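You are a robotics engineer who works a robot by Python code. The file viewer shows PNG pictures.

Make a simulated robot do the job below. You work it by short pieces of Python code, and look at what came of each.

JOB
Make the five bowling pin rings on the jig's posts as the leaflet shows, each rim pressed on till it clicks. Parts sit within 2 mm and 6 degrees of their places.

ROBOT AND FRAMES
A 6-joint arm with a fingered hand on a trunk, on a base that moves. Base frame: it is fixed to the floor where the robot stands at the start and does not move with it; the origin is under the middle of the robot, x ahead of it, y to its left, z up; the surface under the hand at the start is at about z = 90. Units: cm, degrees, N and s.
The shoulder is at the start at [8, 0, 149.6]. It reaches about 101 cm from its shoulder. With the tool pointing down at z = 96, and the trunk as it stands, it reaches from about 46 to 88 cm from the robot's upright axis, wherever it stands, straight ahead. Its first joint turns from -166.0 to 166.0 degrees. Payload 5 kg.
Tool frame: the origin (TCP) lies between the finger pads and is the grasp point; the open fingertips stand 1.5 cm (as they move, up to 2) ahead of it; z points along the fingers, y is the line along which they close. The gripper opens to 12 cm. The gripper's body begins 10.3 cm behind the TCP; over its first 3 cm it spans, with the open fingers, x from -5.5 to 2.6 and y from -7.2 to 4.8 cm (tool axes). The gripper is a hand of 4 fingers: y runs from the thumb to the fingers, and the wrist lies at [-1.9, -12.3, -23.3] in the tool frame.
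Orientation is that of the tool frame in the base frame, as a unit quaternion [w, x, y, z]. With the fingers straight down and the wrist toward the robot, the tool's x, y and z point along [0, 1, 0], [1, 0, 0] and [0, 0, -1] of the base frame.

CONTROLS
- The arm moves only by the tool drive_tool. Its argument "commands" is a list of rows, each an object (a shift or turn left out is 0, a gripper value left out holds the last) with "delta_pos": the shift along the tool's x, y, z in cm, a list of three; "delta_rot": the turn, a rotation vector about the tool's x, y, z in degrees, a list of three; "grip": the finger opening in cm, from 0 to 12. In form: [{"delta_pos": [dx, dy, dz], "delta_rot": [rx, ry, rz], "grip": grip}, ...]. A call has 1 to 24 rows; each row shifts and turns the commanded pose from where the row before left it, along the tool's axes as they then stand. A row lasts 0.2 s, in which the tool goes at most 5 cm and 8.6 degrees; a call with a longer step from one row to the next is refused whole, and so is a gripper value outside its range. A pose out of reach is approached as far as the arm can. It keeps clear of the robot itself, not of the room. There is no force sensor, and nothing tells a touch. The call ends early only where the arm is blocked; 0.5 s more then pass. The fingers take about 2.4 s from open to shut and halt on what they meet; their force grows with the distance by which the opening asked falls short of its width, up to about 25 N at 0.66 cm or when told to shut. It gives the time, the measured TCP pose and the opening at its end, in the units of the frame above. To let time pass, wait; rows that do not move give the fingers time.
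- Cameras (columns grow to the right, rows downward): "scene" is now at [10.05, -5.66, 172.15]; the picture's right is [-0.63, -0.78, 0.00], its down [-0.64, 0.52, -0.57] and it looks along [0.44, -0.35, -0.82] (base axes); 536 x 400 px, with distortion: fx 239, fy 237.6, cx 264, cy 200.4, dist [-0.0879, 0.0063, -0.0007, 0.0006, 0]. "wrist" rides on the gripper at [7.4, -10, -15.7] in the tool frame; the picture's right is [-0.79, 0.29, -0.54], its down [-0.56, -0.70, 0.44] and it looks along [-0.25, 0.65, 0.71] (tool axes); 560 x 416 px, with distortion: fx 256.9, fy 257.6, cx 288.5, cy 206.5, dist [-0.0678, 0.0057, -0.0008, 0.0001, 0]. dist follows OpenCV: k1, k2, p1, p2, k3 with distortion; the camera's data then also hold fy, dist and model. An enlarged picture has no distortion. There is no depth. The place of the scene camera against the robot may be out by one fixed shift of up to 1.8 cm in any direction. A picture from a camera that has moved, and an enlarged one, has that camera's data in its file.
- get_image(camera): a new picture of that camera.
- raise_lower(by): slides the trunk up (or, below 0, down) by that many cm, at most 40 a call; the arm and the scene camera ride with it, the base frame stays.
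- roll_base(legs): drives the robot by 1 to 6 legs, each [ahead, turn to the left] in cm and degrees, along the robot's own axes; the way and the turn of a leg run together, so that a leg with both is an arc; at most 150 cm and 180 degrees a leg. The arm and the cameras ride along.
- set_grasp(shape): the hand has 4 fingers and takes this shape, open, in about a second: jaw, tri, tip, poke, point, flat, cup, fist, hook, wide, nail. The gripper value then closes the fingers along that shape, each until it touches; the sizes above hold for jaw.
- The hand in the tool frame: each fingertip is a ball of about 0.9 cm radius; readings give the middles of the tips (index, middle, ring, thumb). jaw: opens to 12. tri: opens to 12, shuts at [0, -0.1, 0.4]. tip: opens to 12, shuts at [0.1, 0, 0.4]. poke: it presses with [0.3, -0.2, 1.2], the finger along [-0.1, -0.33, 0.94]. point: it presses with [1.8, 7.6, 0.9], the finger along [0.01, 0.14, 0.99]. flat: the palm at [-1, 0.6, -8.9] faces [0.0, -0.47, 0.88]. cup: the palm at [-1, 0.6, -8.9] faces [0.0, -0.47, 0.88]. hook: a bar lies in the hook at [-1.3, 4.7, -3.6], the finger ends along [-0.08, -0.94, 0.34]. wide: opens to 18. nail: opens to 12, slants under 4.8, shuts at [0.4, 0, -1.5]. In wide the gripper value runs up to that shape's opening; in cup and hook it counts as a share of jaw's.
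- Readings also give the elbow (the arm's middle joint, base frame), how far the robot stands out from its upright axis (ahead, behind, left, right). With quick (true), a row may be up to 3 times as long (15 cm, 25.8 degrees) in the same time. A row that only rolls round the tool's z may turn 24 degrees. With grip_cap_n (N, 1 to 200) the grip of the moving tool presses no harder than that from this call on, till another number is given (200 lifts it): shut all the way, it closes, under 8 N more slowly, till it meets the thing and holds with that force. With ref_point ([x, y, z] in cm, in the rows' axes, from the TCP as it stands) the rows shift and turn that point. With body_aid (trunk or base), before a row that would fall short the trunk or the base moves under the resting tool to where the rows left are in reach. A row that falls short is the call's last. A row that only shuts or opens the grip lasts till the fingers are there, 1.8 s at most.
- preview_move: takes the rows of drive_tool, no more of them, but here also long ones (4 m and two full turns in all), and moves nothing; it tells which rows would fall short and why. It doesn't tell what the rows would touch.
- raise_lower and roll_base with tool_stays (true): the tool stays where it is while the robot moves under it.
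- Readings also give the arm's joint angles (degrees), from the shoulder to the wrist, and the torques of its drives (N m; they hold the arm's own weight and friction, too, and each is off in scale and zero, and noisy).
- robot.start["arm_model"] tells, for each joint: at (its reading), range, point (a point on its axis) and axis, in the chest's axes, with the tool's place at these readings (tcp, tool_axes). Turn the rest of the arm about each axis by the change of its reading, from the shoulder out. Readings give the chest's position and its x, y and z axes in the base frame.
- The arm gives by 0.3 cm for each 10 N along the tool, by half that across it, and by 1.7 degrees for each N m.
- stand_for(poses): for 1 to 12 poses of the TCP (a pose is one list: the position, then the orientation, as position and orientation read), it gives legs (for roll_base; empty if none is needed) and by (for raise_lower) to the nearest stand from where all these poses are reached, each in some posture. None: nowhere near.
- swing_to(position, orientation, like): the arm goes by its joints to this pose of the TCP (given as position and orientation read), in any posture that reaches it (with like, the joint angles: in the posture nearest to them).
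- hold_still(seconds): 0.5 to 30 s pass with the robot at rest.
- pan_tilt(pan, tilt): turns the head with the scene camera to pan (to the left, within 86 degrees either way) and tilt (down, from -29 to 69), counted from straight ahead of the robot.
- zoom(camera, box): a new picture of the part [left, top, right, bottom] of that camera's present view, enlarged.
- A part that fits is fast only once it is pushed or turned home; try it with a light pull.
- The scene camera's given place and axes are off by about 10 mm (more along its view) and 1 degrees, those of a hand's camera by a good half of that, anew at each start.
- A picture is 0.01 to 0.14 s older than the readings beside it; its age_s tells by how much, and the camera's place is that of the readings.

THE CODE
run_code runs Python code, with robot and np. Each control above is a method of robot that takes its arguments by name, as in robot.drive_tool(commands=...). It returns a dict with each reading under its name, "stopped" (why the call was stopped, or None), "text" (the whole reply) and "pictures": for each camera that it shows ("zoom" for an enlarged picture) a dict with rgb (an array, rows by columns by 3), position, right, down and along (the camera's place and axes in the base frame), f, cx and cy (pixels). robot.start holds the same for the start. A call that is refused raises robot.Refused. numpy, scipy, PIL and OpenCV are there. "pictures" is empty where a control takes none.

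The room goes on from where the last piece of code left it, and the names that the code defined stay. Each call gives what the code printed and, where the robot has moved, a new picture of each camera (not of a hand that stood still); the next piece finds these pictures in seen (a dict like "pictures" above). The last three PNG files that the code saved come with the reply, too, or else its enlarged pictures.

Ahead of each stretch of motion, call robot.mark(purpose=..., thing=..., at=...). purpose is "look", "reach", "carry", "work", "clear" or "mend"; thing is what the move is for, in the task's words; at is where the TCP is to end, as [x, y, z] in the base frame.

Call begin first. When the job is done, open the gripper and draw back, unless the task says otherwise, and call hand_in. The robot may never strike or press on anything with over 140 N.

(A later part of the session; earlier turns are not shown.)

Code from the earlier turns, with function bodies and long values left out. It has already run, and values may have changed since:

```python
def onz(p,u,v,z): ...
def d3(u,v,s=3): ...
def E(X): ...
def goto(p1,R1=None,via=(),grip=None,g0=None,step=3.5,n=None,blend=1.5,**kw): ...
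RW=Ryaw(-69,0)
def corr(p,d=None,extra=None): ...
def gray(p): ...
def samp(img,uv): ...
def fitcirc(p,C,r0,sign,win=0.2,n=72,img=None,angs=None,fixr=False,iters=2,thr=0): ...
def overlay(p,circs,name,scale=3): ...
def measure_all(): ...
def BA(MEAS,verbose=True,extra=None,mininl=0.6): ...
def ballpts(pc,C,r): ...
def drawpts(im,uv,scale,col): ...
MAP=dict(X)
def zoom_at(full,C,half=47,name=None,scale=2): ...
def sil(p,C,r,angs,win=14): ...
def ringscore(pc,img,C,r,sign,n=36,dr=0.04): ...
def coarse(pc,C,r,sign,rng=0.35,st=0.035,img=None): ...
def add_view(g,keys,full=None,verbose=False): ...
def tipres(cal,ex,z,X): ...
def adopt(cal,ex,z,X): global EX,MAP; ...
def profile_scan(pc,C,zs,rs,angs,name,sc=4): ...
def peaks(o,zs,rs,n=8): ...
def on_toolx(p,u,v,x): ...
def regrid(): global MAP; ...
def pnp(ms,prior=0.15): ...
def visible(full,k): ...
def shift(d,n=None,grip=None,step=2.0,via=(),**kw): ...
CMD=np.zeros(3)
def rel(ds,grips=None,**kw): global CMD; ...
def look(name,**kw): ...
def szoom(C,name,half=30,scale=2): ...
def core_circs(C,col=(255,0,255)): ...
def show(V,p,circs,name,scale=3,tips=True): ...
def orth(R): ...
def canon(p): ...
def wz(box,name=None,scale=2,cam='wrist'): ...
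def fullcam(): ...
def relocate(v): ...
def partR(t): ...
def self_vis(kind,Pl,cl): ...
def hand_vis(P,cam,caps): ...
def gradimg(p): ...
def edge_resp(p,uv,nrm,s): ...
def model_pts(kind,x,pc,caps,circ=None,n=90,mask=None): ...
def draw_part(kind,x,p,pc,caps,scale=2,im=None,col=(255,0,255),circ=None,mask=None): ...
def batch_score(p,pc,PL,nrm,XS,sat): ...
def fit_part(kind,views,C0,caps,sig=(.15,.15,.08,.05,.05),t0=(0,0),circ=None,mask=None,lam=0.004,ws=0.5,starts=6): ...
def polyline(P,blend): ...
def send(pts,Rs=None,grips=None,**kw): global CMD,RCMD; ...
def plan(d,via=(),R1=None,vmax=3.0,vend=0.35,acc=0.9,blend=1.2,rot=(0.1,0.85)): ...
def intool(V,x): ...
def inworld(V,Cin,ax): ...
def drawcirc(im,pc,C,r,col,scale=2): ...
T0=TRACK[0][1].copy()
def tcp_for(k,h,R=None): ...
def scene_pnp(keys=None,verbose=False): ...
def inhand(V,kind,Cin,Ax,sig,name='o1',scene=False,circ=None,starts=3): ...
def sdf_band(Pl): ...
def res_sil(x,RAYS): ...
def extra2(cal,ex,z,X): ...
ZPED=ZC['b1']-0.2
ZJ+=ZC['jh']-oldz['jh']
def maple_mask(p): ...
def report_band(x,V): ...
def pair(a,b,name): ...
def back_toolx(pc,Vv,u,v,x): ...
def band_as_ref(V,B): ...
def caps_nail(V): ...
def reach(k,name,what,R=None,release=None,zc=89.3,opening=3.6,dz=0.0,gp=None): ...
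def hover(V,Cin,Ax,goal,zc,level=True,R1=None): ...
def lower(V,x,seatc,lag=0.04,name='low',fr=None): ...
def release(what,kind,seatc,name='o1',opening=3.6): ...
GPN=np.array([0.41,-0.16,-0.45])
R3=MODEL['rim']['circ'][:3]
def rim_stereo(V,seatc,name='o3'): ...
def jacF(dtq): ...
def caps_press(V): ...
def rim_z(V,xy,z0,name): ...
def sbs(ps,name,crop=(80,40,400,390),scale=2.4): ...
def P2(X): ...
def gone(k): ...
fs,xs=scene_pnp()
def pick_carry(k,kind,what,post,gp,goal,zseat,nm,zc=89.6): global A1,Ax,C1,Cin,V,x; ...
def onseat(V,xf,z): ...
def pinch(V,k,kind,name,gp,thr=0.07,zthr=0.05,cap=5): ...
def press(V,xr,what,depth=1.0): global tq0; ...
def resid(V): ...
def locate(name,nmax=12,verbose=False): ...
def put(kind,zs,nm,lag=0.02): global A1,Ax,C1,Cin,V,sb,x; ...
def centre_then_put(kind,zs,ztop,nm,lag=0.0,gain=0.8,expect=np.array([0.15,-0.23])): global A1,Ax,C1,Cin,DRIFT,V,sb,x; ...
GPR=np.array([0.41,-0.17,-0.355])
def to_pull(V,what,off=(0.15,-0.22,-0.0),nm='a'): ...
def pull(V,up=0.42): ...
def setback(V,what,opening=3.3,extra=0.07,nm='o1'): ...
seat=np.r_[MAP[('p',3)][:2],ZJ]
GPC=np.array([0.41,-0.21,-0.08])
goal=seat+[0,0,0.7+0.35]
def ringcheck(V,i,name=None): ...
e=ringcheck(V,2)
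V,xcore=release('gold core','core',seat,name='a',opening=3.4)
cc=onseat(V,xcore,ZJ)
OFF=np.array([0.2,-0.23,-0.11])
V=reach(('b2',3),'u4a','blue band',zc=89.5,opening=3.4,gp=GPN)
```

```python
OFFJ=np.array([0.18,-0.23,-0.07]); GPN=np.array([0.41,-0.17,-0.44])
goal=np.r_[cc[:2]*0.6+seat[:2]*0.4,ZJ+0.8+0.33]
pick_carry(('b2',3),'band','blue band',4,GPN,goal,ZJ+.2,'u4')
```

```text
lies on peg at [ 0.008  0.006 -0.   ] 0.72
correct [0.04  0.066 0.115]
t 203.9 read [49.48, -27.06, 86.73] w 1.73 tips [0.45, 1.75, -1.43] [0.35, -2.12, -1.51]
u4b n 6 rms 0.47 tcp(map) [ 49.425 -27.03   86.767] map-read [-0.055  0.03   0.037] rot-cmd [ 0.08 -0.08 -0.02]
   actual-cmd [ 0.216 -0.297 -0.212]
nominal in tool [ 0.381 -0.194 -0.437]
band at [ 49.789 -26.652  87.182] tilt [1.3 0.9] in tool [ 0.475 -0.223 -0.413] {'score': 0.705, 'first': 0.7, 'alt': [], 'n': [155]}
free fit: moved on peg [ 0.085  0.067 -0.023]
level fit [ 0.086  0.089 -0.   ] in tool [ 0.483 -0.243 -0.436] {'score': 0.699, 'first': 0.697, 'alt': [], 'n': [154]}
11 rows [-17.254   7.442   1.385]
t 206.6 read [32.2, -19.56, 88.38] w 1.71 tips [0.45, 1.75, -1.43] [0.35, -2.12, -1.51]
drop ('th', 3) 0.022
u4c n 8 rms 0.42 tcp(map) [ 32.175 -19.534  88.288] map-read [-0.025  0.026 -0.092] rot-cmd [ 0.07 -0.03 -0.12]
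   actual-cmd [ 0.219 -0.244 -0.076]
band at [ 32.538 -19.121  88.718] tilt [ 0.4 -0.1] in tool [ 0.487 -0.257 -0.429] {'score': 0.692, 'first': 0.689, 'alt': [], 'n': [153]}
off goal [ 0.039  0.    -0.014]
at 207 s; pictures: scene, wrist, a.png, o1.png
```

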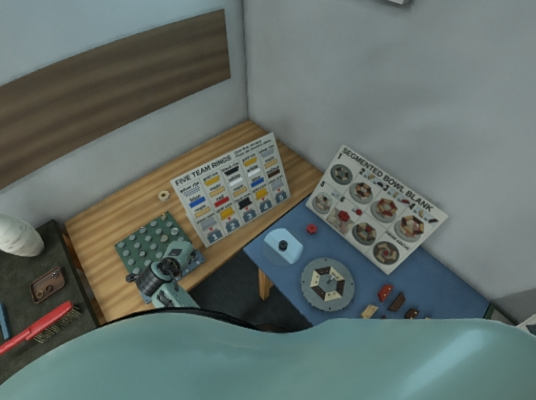

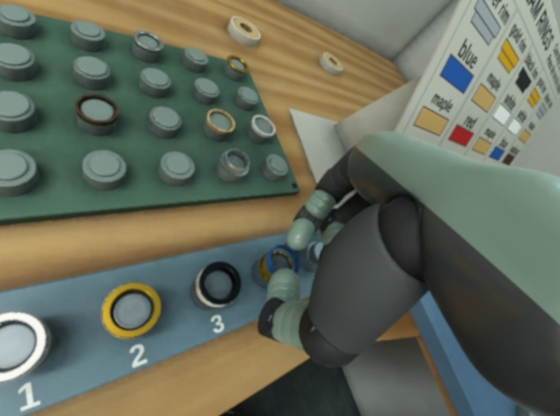

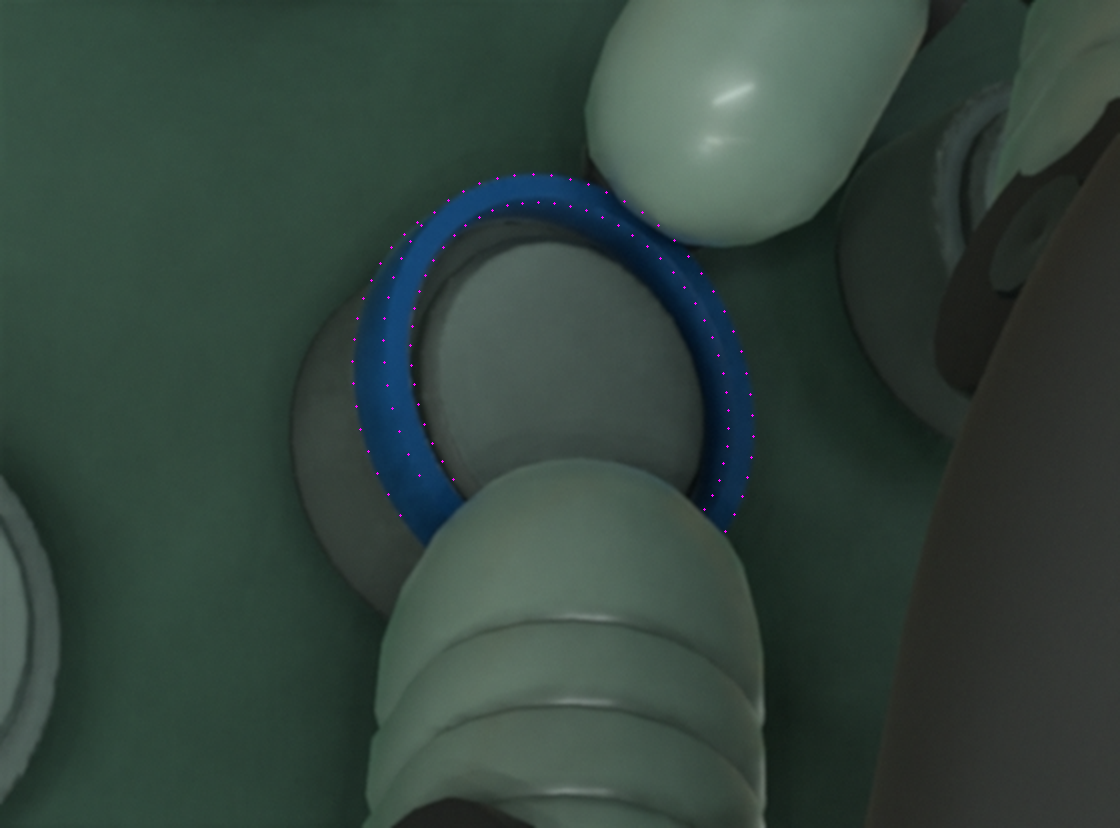

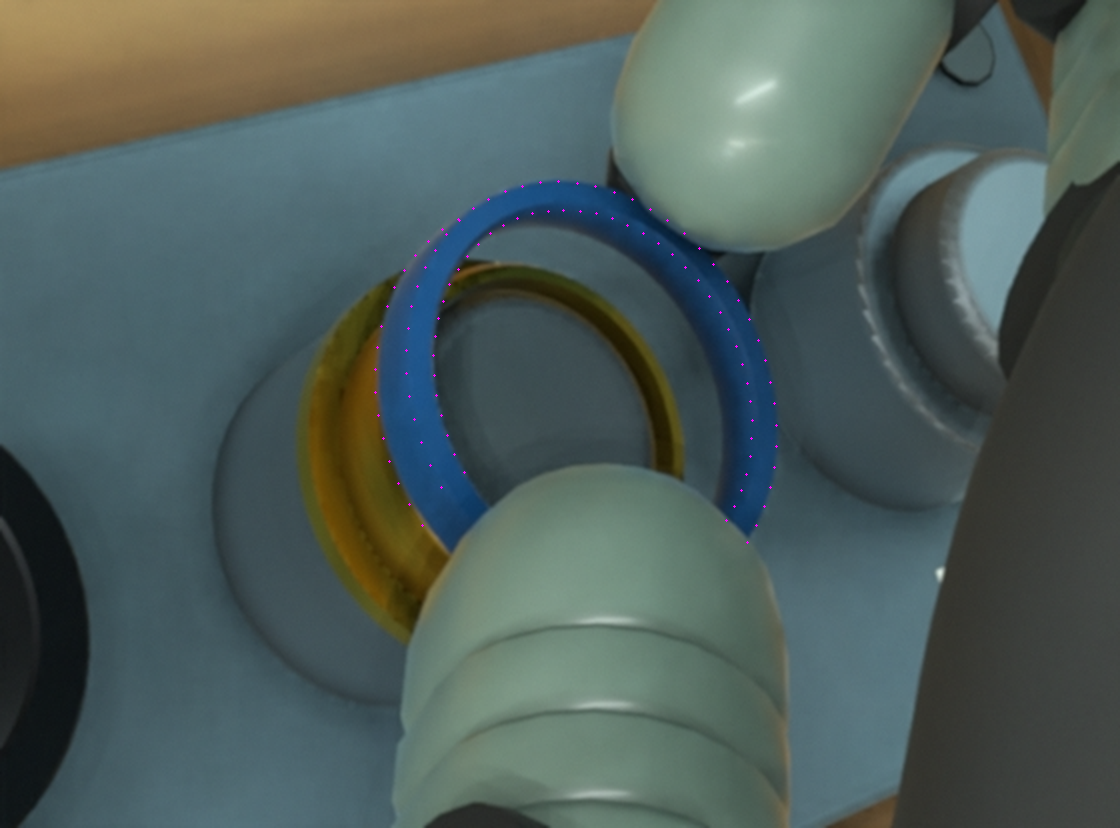

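```python
DRIFT=np.array([0.0,0.0,0]); put('band',ZJ+.2,'u4d',lag=0.02)
```

```text
lateral [-0.039 -0.     0.   ] down 0.9363212757608221
t 207.9 read [32.12, -19.31, 87.37] w 1.73 tips [0.45, 1.75, -1.43] [0.35, -2.12, -1.51]
drop ('th', 3) 0.021
u4d n 8 rms 0.52 tcp(map) [ 32.118 -19.461  87.377] map-read [-0.002 -0.151  0.007] rot-cmd [ 0.01 -0.04 -0.09]
   actual-cmd [ 0.201 -0.17  -0.051]
band at [ 32.462 -19.081  87.796] tilt [0.1 0.5] in tool [ 0.457 -0.232 -0.419] {'score': 0.743, 'first': 0.746, 'alt': [], 'n': [154]}
off seat [-0.037  0.04  -0.005] slid in hand [-0.03   0.025  0.01 ]
at 208 s; pictures: scene, wrist, o1.png
```

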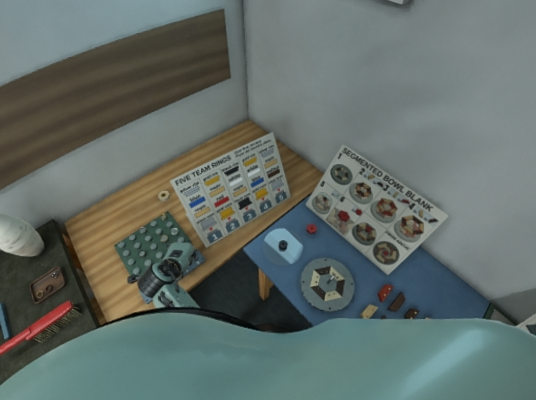

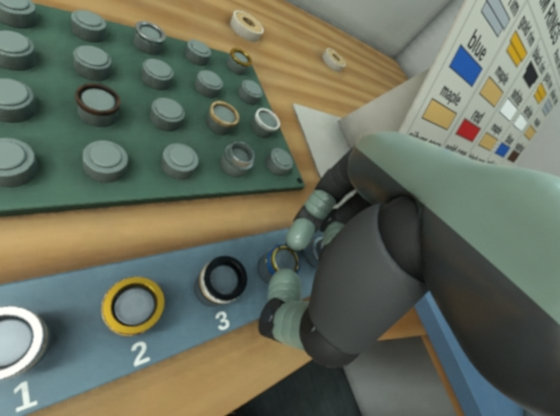

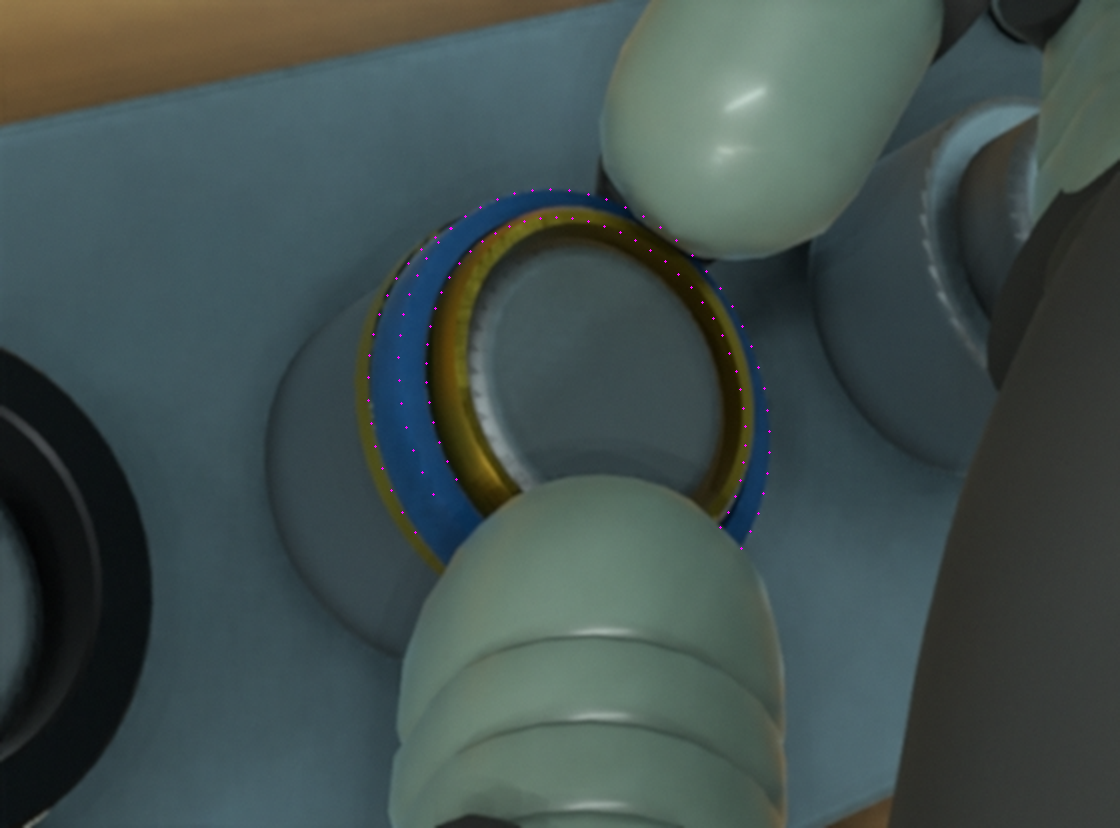

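```python
E1=np.array([-0.406,-0.914,0]); BOW=None
_plan0=plan
def plan(d,via=(),**kw):
    via=[np.array(v,float) for v in via]
    if BOW is not None and len(via)==2:
        f,s=BOW; A,B=via; mid=[A+(B-A)*t-E1*s*np.sin(np.pi*t**(np.log(.5)/np.log(f))) for t in (0.2,0.4,0.6,0.8)]
        via=[A]+mid+[B]
    return _plan0(d,via=via,**kw)
V,xb1=release('blue band','band',np.r_[seat[:2],ZJ+0.2],name='a',opening=3.4)
assert abs(xb1[2]-ZJ-.2)<0.09 and np.linalg.norm(xb1[3:])<0.06
xc,info=fit_part('core',[(V['pw'],corr(V['pw'],extra=V['x']))],seat,caps_nail(V),sig=(.04,.04,.004,.004,.004),starts=2,circ=[(.8,1.07),(.8,.98)]); print('core',xc[:3]-seat,info)
BOW=(0.65,1.0); tgt=np.r_[MAP[('b1',4)][:2],ZPED]-RW@GPN; d=tgt-T0-OFF-CMD; up=89.6-.55-(CMD+T0+OFF)[2]
pts,Rs=plan(d,via=[[0,0,up],[d[0],d[1],up]],R1=RW,vend=0.35,vmax=3.0,rot=(0.1,0.85))
for q in pts: print(E(q+T0+OFF+RW@GPN))
```

```text
t 209.4 read [31.93, -19.46, 87.36] w 3.54 tips [0.27, 2.64, -1.5] [0.34, -2.77, -1.57]
rel n 9 rms 0.76 tcp(map) [ 32.079 -19.478  87.299] map-read [ 0.149 -0.018 -0.061] rot-cmd [ 0.05 -0.05 -0.08]
   actual-cmd [ 0.162 -0.188 -0.13 ]
blue band off seat [-0.064  0.028 -0.075] [-0.8  0.5] {'score': 0.755, 'first': 0.755, 'alt': [], 'n': [188]}
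core [-0.012  0.042 -0.   ] {'score': 0.821, 'first': 0.821, 'alt': [], 'n': [180]}
[ 4.393 37.454 88.503]
[ 4.63 38.42 89.48]
[ 5.164 40.747 89.49 ]
[ 5.693 43.562 89.49 ]
[ 6.368 46.341 89.49 ]
[ 7.31  48.712 89.49 ]
[ 8.329 50.5   89.49 ]
[ 9.009 51.609 88.849]
[ 9.056 51.687 87.786]
[ 9.056 51.687 87.205]
at 209 s; pictures: scene, wrist, a.png
```

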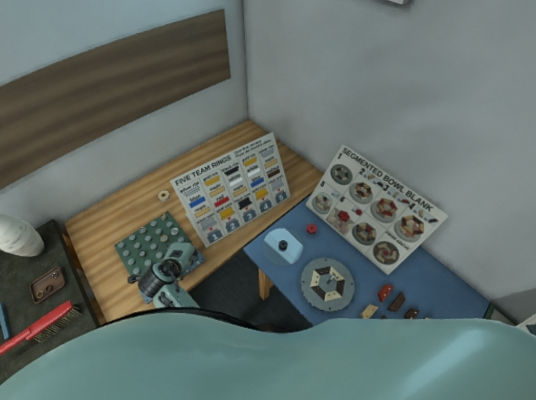

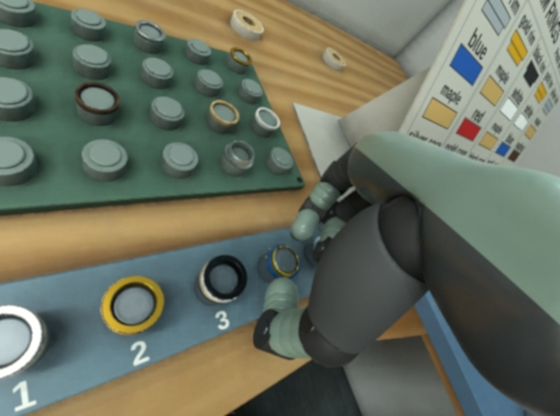

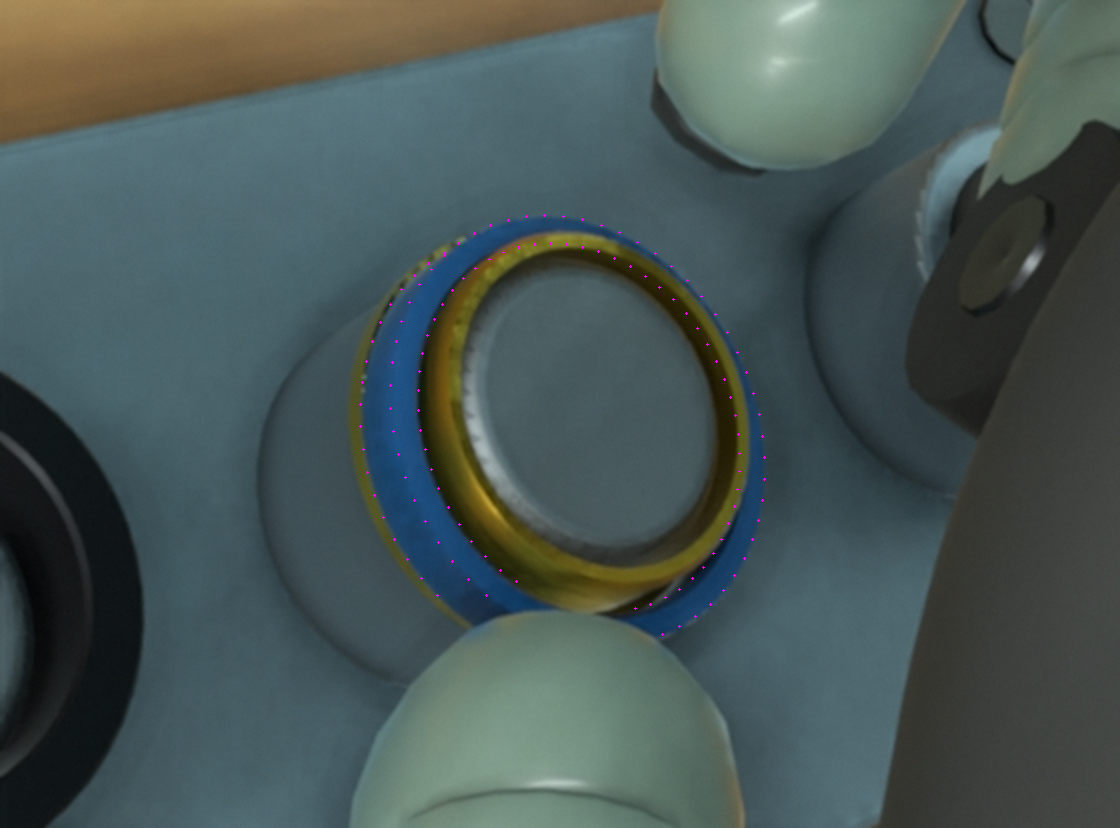

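```python
OFF=np.array([0.18,-0.25,-0.15])
V=reach(('b1',4),'w4a','white band',zc=89.6,opening=3.5,gp=GPN); BOW=None
p=zoom_at(V['full'],np.r_[MAP[('b1',4)][:2],ZPED+.2],name='o1')
ph=szoom(V['tcp']+[0,0,7],'a',half=60)
```

```text
10 rows
t 211.9 read [43.18, -29.54, 86.74] w 3.54 tips [0.27, 2.64, -1.5] [0.34, -2.77, -1.57]
w4a n 8 rms 0.31 tcp(map) [ 43.263 -29.519  86.788] map-read [0.083 0.021 0.048] rot-cmd [ 0.1   0.   -0.06]
   actual-cmd [ 0.211 -0.208 -0.127]
off [0.031 0.042 0.023] in tool [ 0.044 -0.028 -0.023]
at 212 s; pictures: scene, wrist, o1.png, a.png
```

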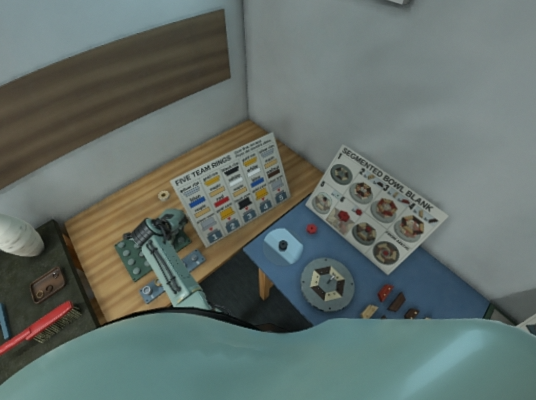

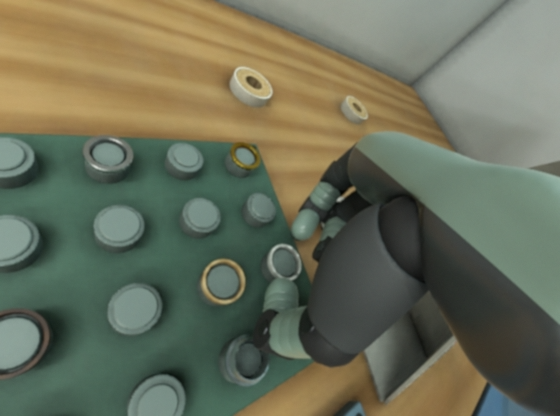

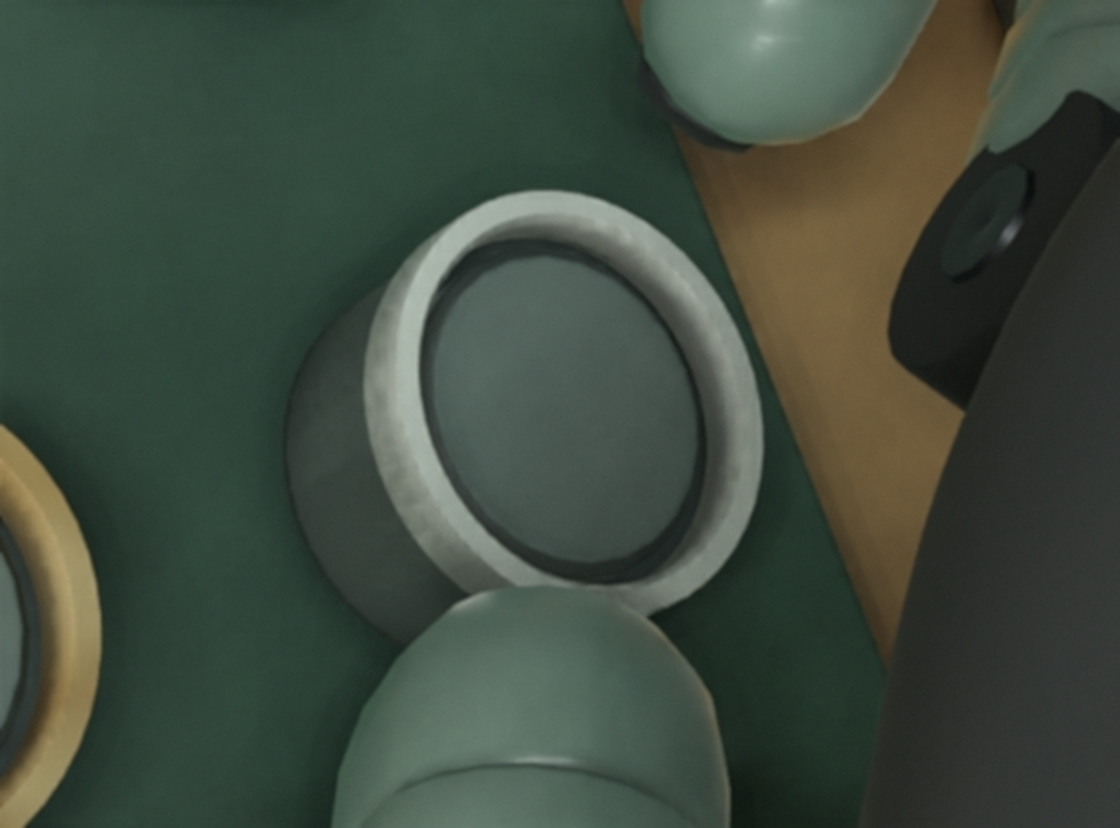

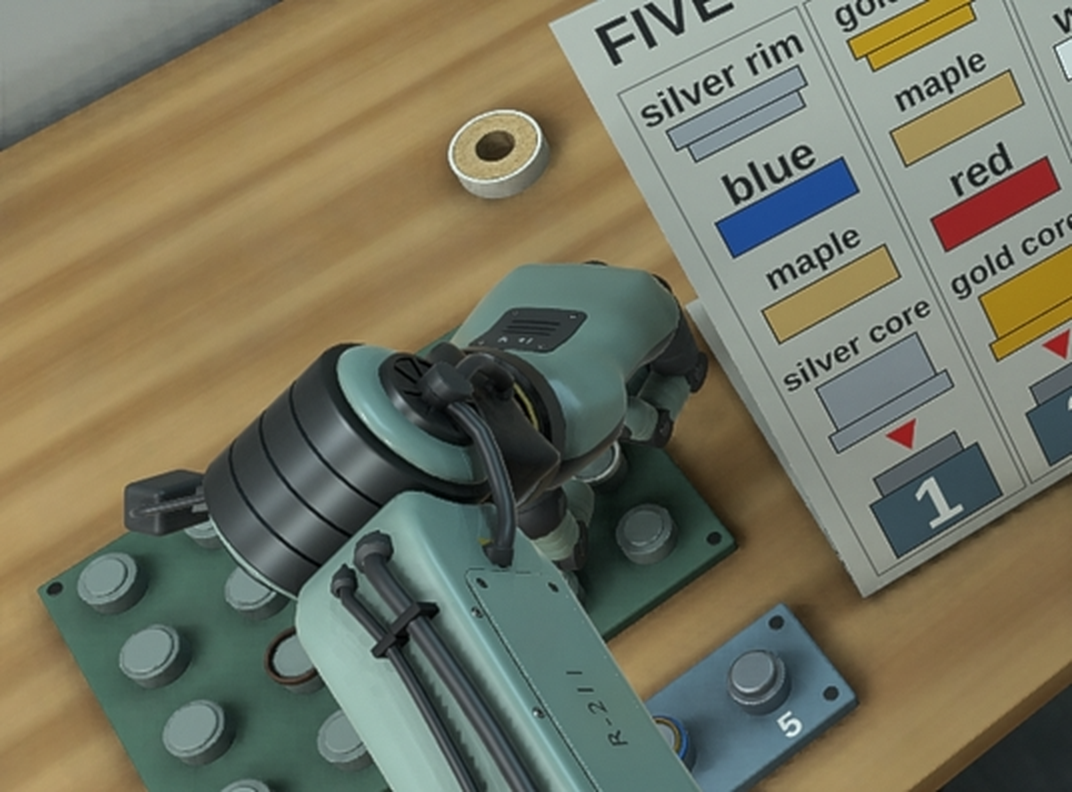

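```python
OFFJ=np.array([0.19,-0.21,-0.07]); BOW=(0.35,1.0)
goal=np.r_[xc[:2]*0.6+seat[:2]*0.4,ZJ+0.8+0.33]
pick_carry(('b1',4),'band','white band',4,GPN,goal,ZJ+.6,'w4',zc=89.5); BOW=None
```

```text
lies on peg at [ 0.007  0.006 -0.   ] 0.795
no correction [-0.035  0.025  0.024]
t 213.6 read [43.29, -29.45, 86.93] w 1.65 tips [0.38, 1.75, -1.33] [0.37, -2.15, -1.55]
w4b n 8 rms 0.31 tcp(map) [ 43.247 -29.522  86.851] map-read [-0.043 -0.072 -0.079] rot-cmd [ 0.06 -0.04 -0.07]
   actual-cmd [ 0.195 -0.211 -0.064]
nominal in tool [ 0.391 -0.142 -0.353]
band at [ 43.642 -29.208  87.193] tilt [-0.5  0.8] in tool [ 0.481 -0.153 -0.341] {'score': 0.759, 'first': 0.764, 'alt': [], 'n': [154]}
free fit: moved on peg [ 0.087  0.047 -0.012]
level fit [0.096 0.063 0.   ] in tool [ 0.495 -0.165 -0.353] {'score': 0.762, 'first': 0.757, 'alt': [], 'n': [153]}
10 rows [-11.157  10.069   1.533]
t 216.0 read [32.05, -19.41, 88.41] w 1.62 tips [0.37, 1.69, -1.31] [0.37, -2.15, -1.55]
w4c n 9 rms 0.70 tcp(map) [ 32.024 -19.49   88.328] map-read [-0.026 -0.08  -0.082] rot-cmd [ 0.24 -0.04 -0.14]
   actual-cmd [ 0.128 -0.248 -0.12 ]
band at [ 32.418 -19.138  88.681] tilt [-1.   1.7] in tool [ 0.494 -0.19  -0.352] {'score': 0.732, 'first': 0.733, 'alt': [], 'n': [150]}
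off goal [-0.071 -0.016 -0.05 ]
at 216 s; pictures: scene, wrist, a.png, o1.png
```

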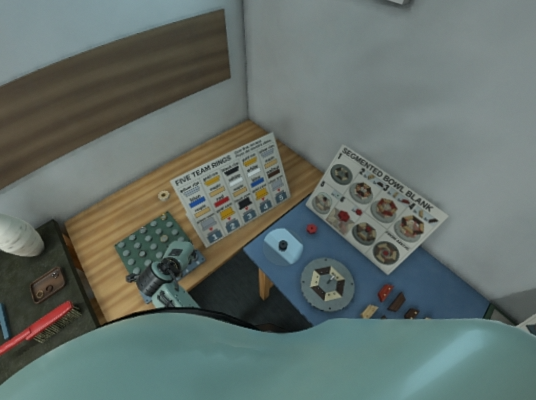

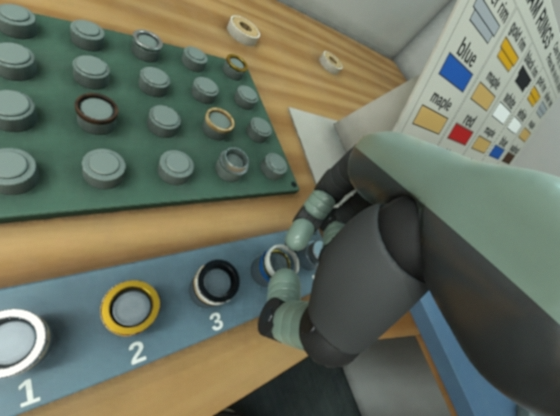

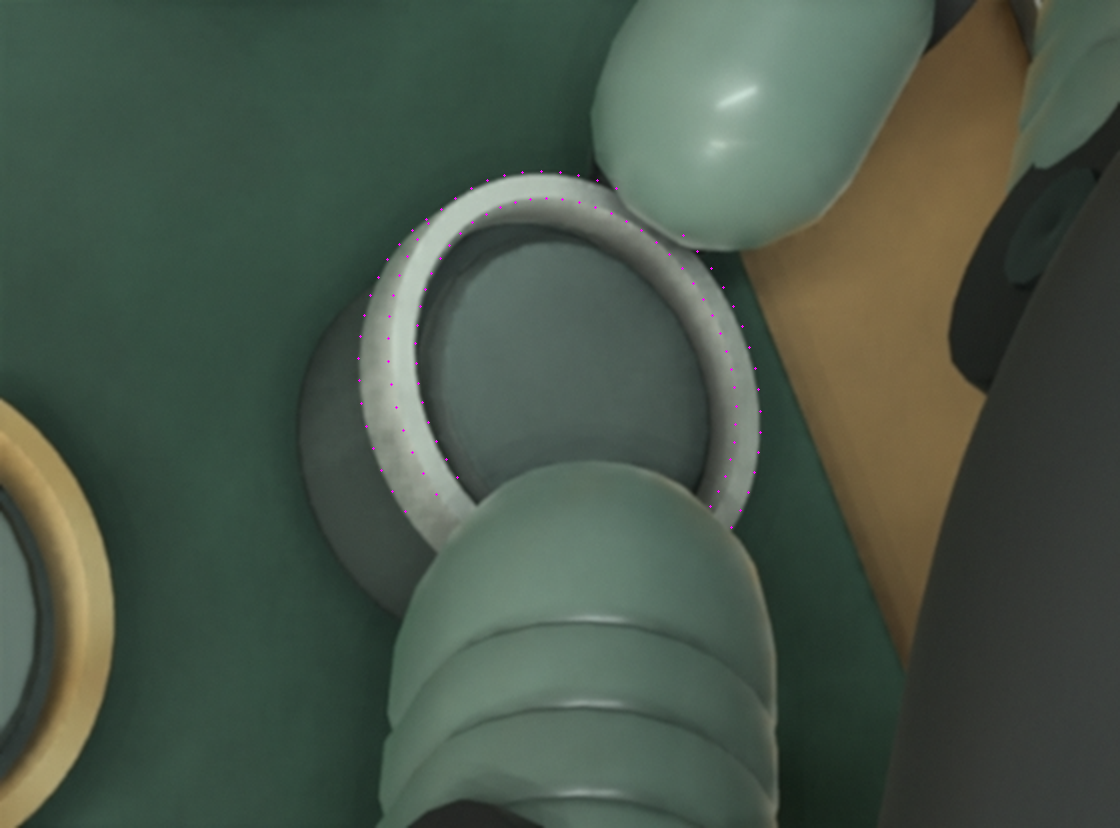

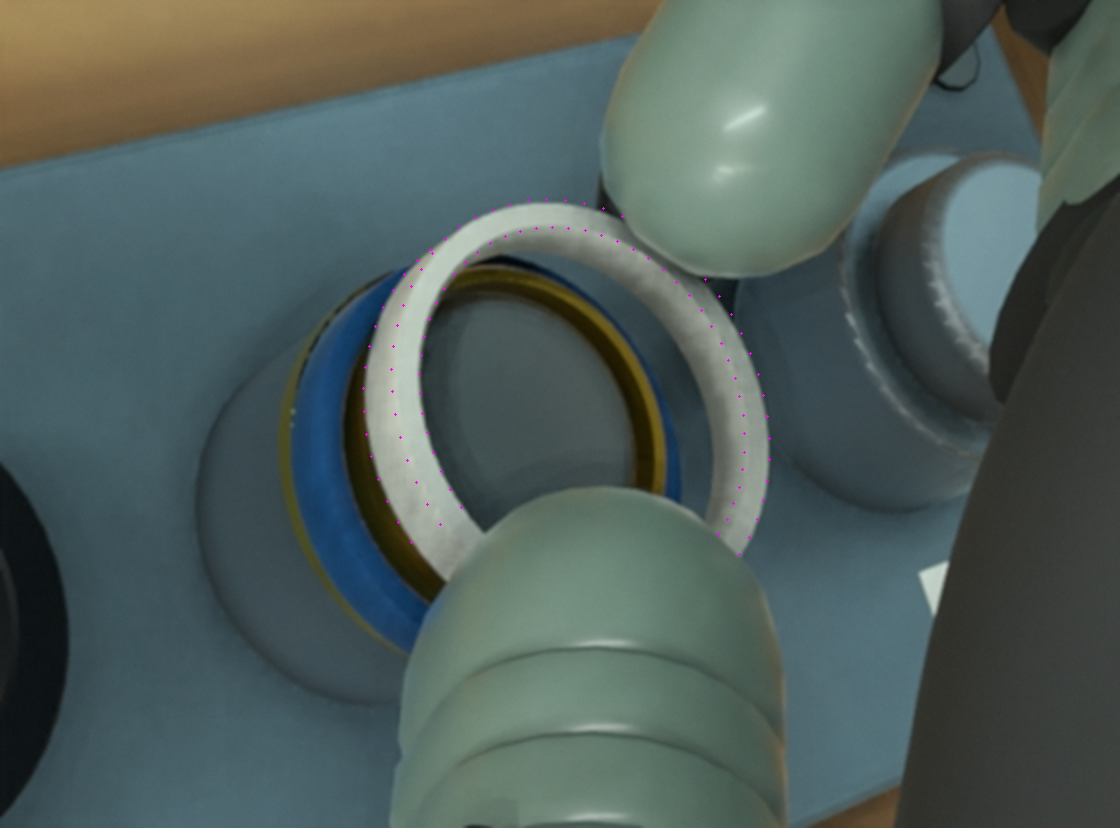

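```python
DRIFT=np.array([0.03,0.02,0]); put('band',ZJ+.6,'w4d',lag=0.05)
```

```text
lateral [ 0.041 -0.004  0.   ] down 0.5295599967946345
t 216.9 read [32.02, -19.36, 87.88] w 1.63 tips [0.36, 1.71, -1.34] [0.37, -2.15, -1.55]
drop ('th', 3) 0.021
w4d n 8 rms 0.43 tcp(map) [ 32.153 -19.464  87.819] map-read [ 0.133 -0.104 -0.061] rot-cmd [ 0.2  -0.09 -0.12]
   actual-cmd [ 0.217 -0.219 -0.099]
band at [ 32.554 -19.13   88.157] tilt [-0.8 -0. ] in tool [ 0.494 -0.171 -0.336] {'score': 0.748, 'first': 0.742, 'alt': [], 'n': [151]}
off seat [ 0.065 -0.008 -0.045] slid in hand [0.    0.019 0.016]
at 217 s; pictures: scene, wrist, o1.png
```

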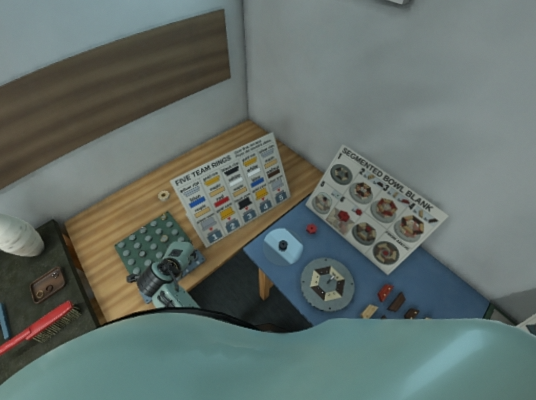

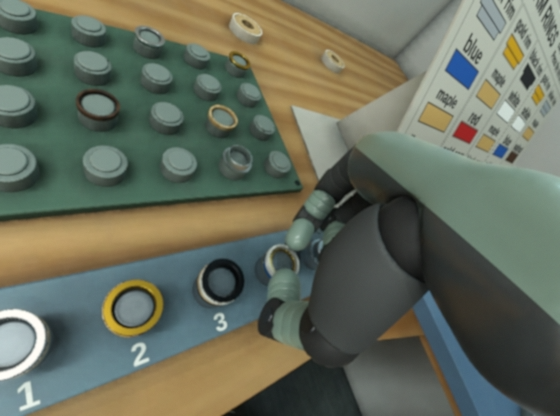

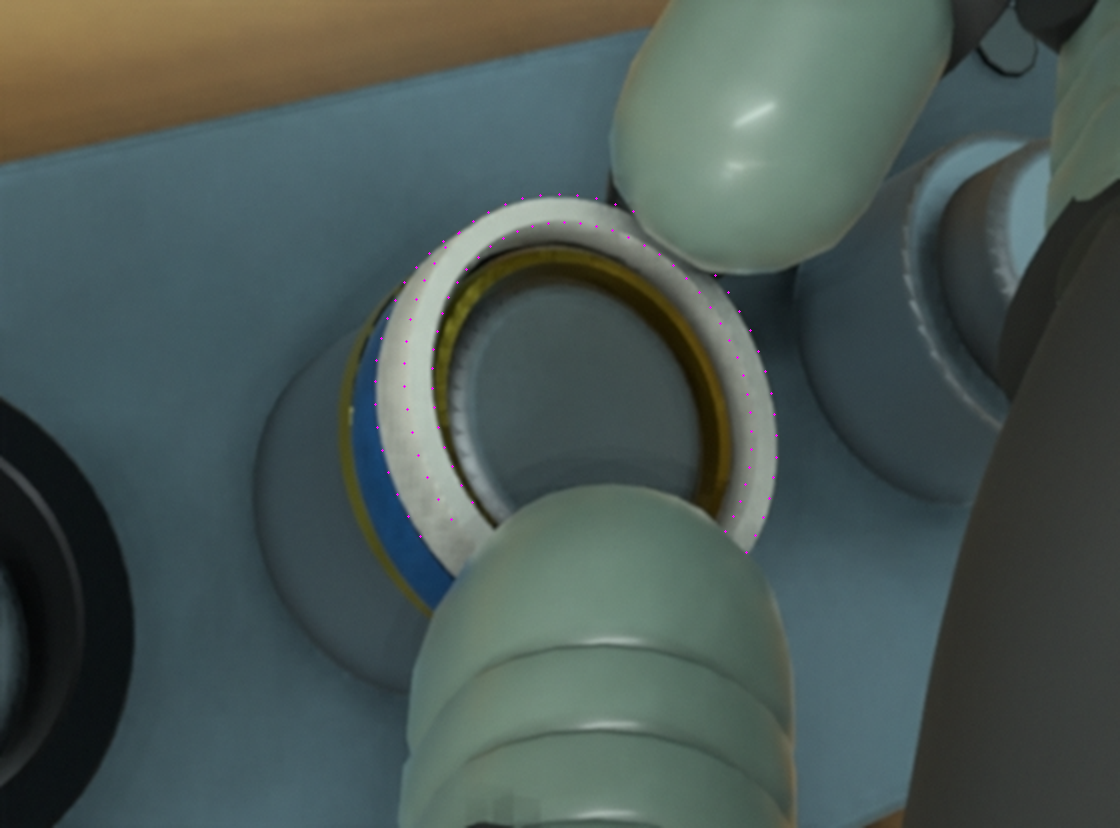

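```python
print('tape at',E(onz(corr(ph,extra=xs),*d3(497,148,2),86.8)))
V,xb2=release('white band','band',np.r_[seat[:2],ZJ+0.6],name='a',opening=3.4)
assert abs(xb2[2]-ZJ-.6)<0.1 and np.linalg.norm(xb2[3:])<0.06
bc=onseat(V,xb2,ZJ+.6); print(bc-seat)
OFF=np.array([0.18,-0.24,-0.11])
V=reach(('r',4),'g4a','gold rim',zc=89.7,opening=3.4,gp=GPR)
p=zoom_at(V['full'],np.r_[MAP[('r',4)][:2],ZPED+.2],name='o1'); resid(V)
```

```text
tape at [14.433 71.264 86.8  ]
t 218.3 read [32.04, -19.48, 87.86] w 3.48 tips [0.31, 2.79, -1.5] [0.32, -2.8, -1.59]
rel n 9 rms 0.77 tcp(map) [ 32.152 -19.46   87.757] map-read [ 0.112  0.02  -0.103] rot-cmd [ 0.27 -0.05 -0.12]
   actual-cmd [ 0.215 -0.215 -0.161]
white band off seat [ 0.019  0.045 -0.049] [-0.1  0. ] {'score': 0.789, 'first': 0.787, 'alt': [], 'n': [191]}
[0.028 0.079 0.6  ]
13 rows
t 221.4 read [51.6, -33.22, 86.81] w 3.48 tips [0.31, 2.79, -1.5] [0.32, -2.8, -1.59]
g4a n 3 rms 0.18 tcp(map) [ 51.646 -33.216  86.77 ] map-read [ 0.046  0.004 -0.04 ] rot-cmd [ 0.24 -0.02 -0.17]
   actual-cmd [ 0.162 -0.182 -0.19 ]
off [-0.018  0.058 -0.08 ] in tool [ 0.004 -0.061  0.08 ]
('r', 2) [ 0.004 -0.005] 0.819 1.0 [135. 306.]
('e', ('r', 3)) [-0. -0.] 1.246 1.0 [221. 281.]
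('e', ('b1', 4)) [-0.001  0.002] 1.248 0.88 [332. 395.]
at 221 s; pictures: scene, wrist, a.png, o1.png
```

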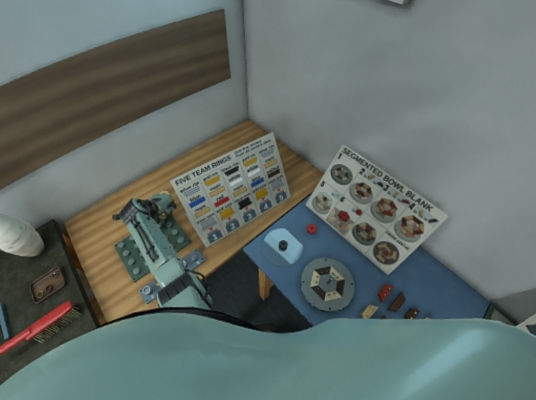

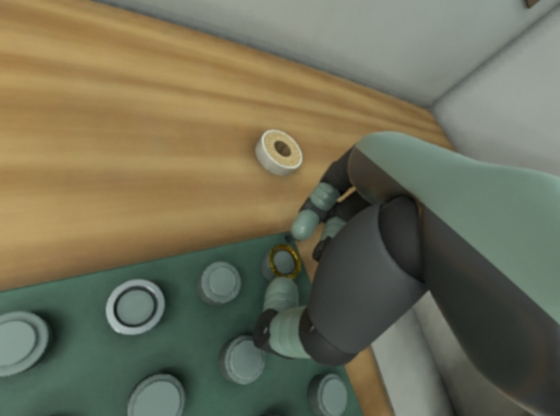

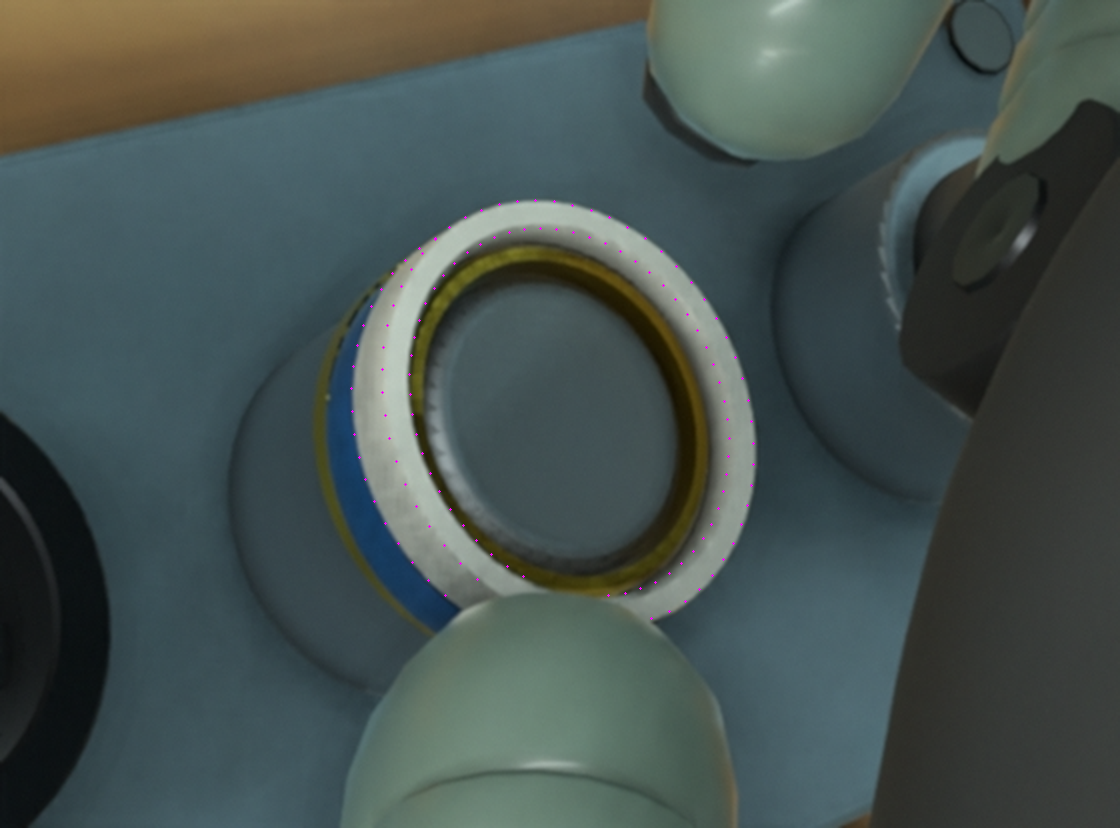

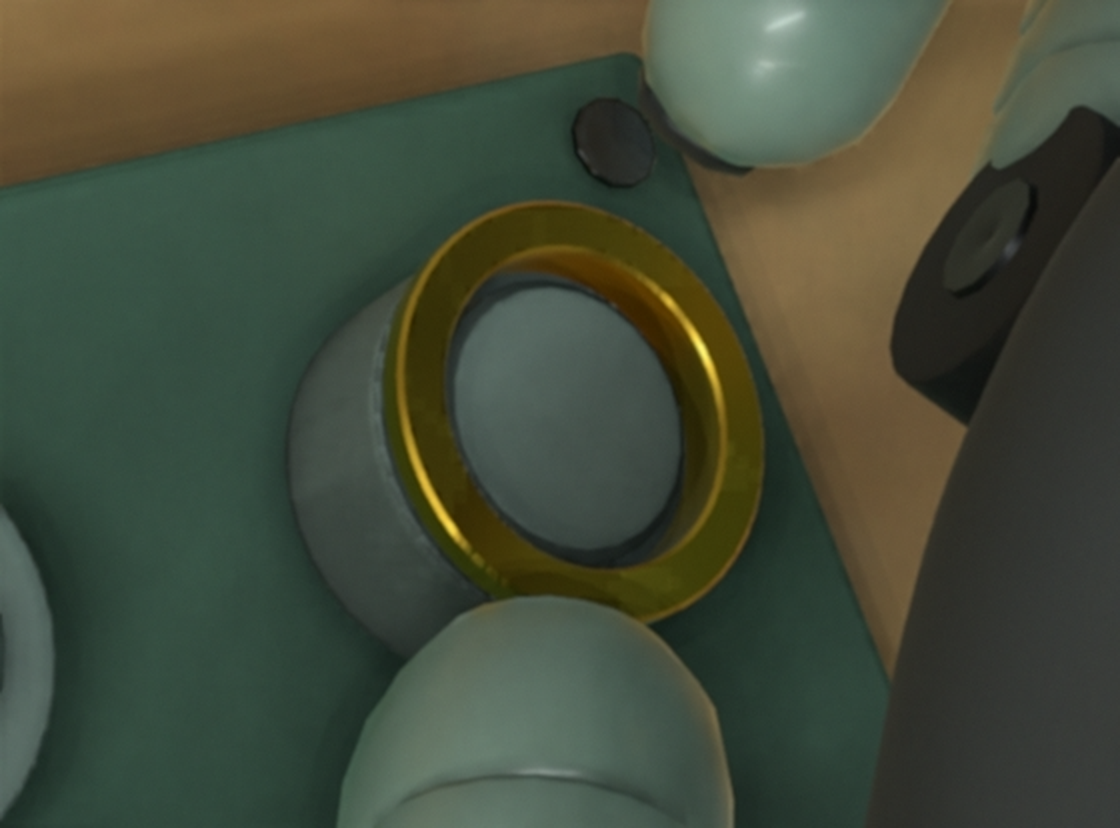

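```python
_vis0=visible; EXTRA=set()
def visible(full,k): return k in EXTRA or _vis0(full,k)
EXTRA={('th',1),('r',4),('e',('b2',3)),('e',('b2',2))}
V=look('g4a'); resid(V); EXTRA={('e',('b2',2))}
```

```text
g4a n 5 rms 0.29 tcp(map) [ 51.652 -33.223  86.75 ] map-read [ 0.052 -0.003 -0.06 ] rot-cmd [ 0.28 -0.01 -0.1 ]
   actual-cmd [ 0.168 -0.19  -0.21 ]
('th', 1) [-0.003  0.001] 0.358 1.0 [287. 238.]
('r', 2) [-0.001 -0.009] 0.819 1.0 [135. 306.]
('e', ('r', 3)) [0.002 0.   ] 1.246 1.0 [221. 281.]
('e', ('b2', 3)) [-0.001  0.002] 1.248 0.93 [245. 358.]
('r', 4) [ 0.008 -0.003] 0.817 1.0 [284. 261.]
at 221 s; pictures: 1850_zoom.png, 1851_zoom.png, 1852_zoom.png
```

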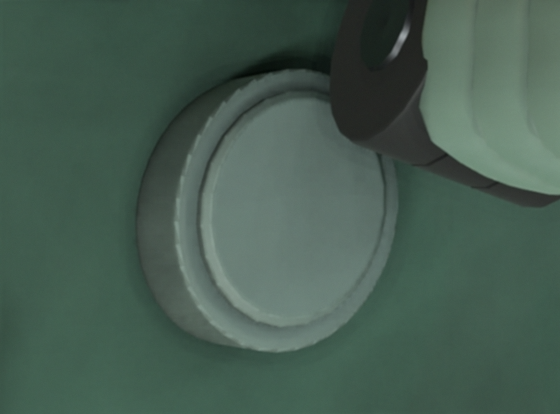

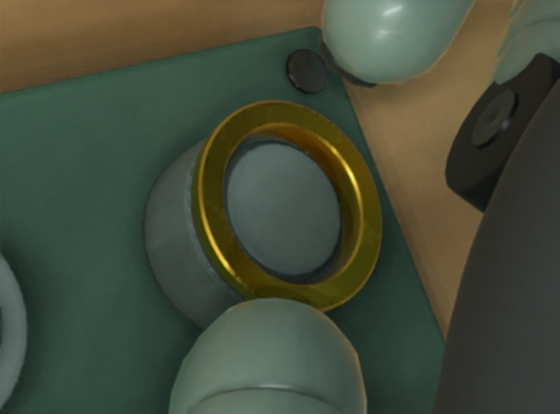

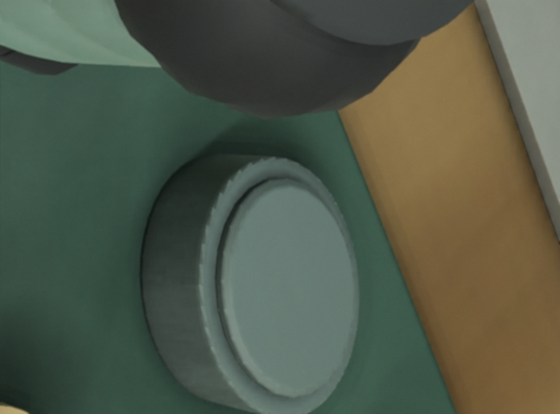

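```python
EXTRA={('e',('b2',3)),('e',('b2',2))}
OFFJ=np.array([0.18,-0.22,-0.08])
goal=np.r_[seat[:2]+[0.015,0.04],ZJ+1.0+0.35]
pick_carry(('r',4),'rim','gold rim',4,np.array([0.42,-0.17,-0.38]),goal,ZJ+.8,'g4',zc=89.7); EXTRA=set()
```

```text
lies on peg at [ 0.     0.011 -0.   ] 0.832
correct [ 0.003 -0.041  0.073]
t 223.5 read [51.66, -33.1, 86.92] w 1.72 tips [0.48, 1.77, -1.42] [0.34, -2.18, -1.63]
g4b n 4 rms 0.26 tcp(map) [ 51.686 -33.25   86.967] map-read [ 0.026 -0.15   0.047] rot-cmd [ 0.14 -0.02 -0.17]
   actual-cmd [ 0.199 -0.184 -0.066]
nominal in tool [ 0.385 -0.167 -0.237]
rim at [ 52.027 -32.927  87.182] tilt [ 0.1 -0.4] in tool [ 0.434 -0.181 -0.215] {'score': 0.832, 'first': 0.829, 'alt': [], 'n': [155]}
free fit: moved on peg [ 0.041  0.041 -0.023]
level fit [ 0.039  0.055 -0.   ] in tool [ 0.437 -0.195 -0.237] {'score': 0.832, 'first': 0.832, 'alt': [], 'n': [154]}
NOT OK - stop
at 223 s; pictures: scene, wrist, o1.png, a.png
```

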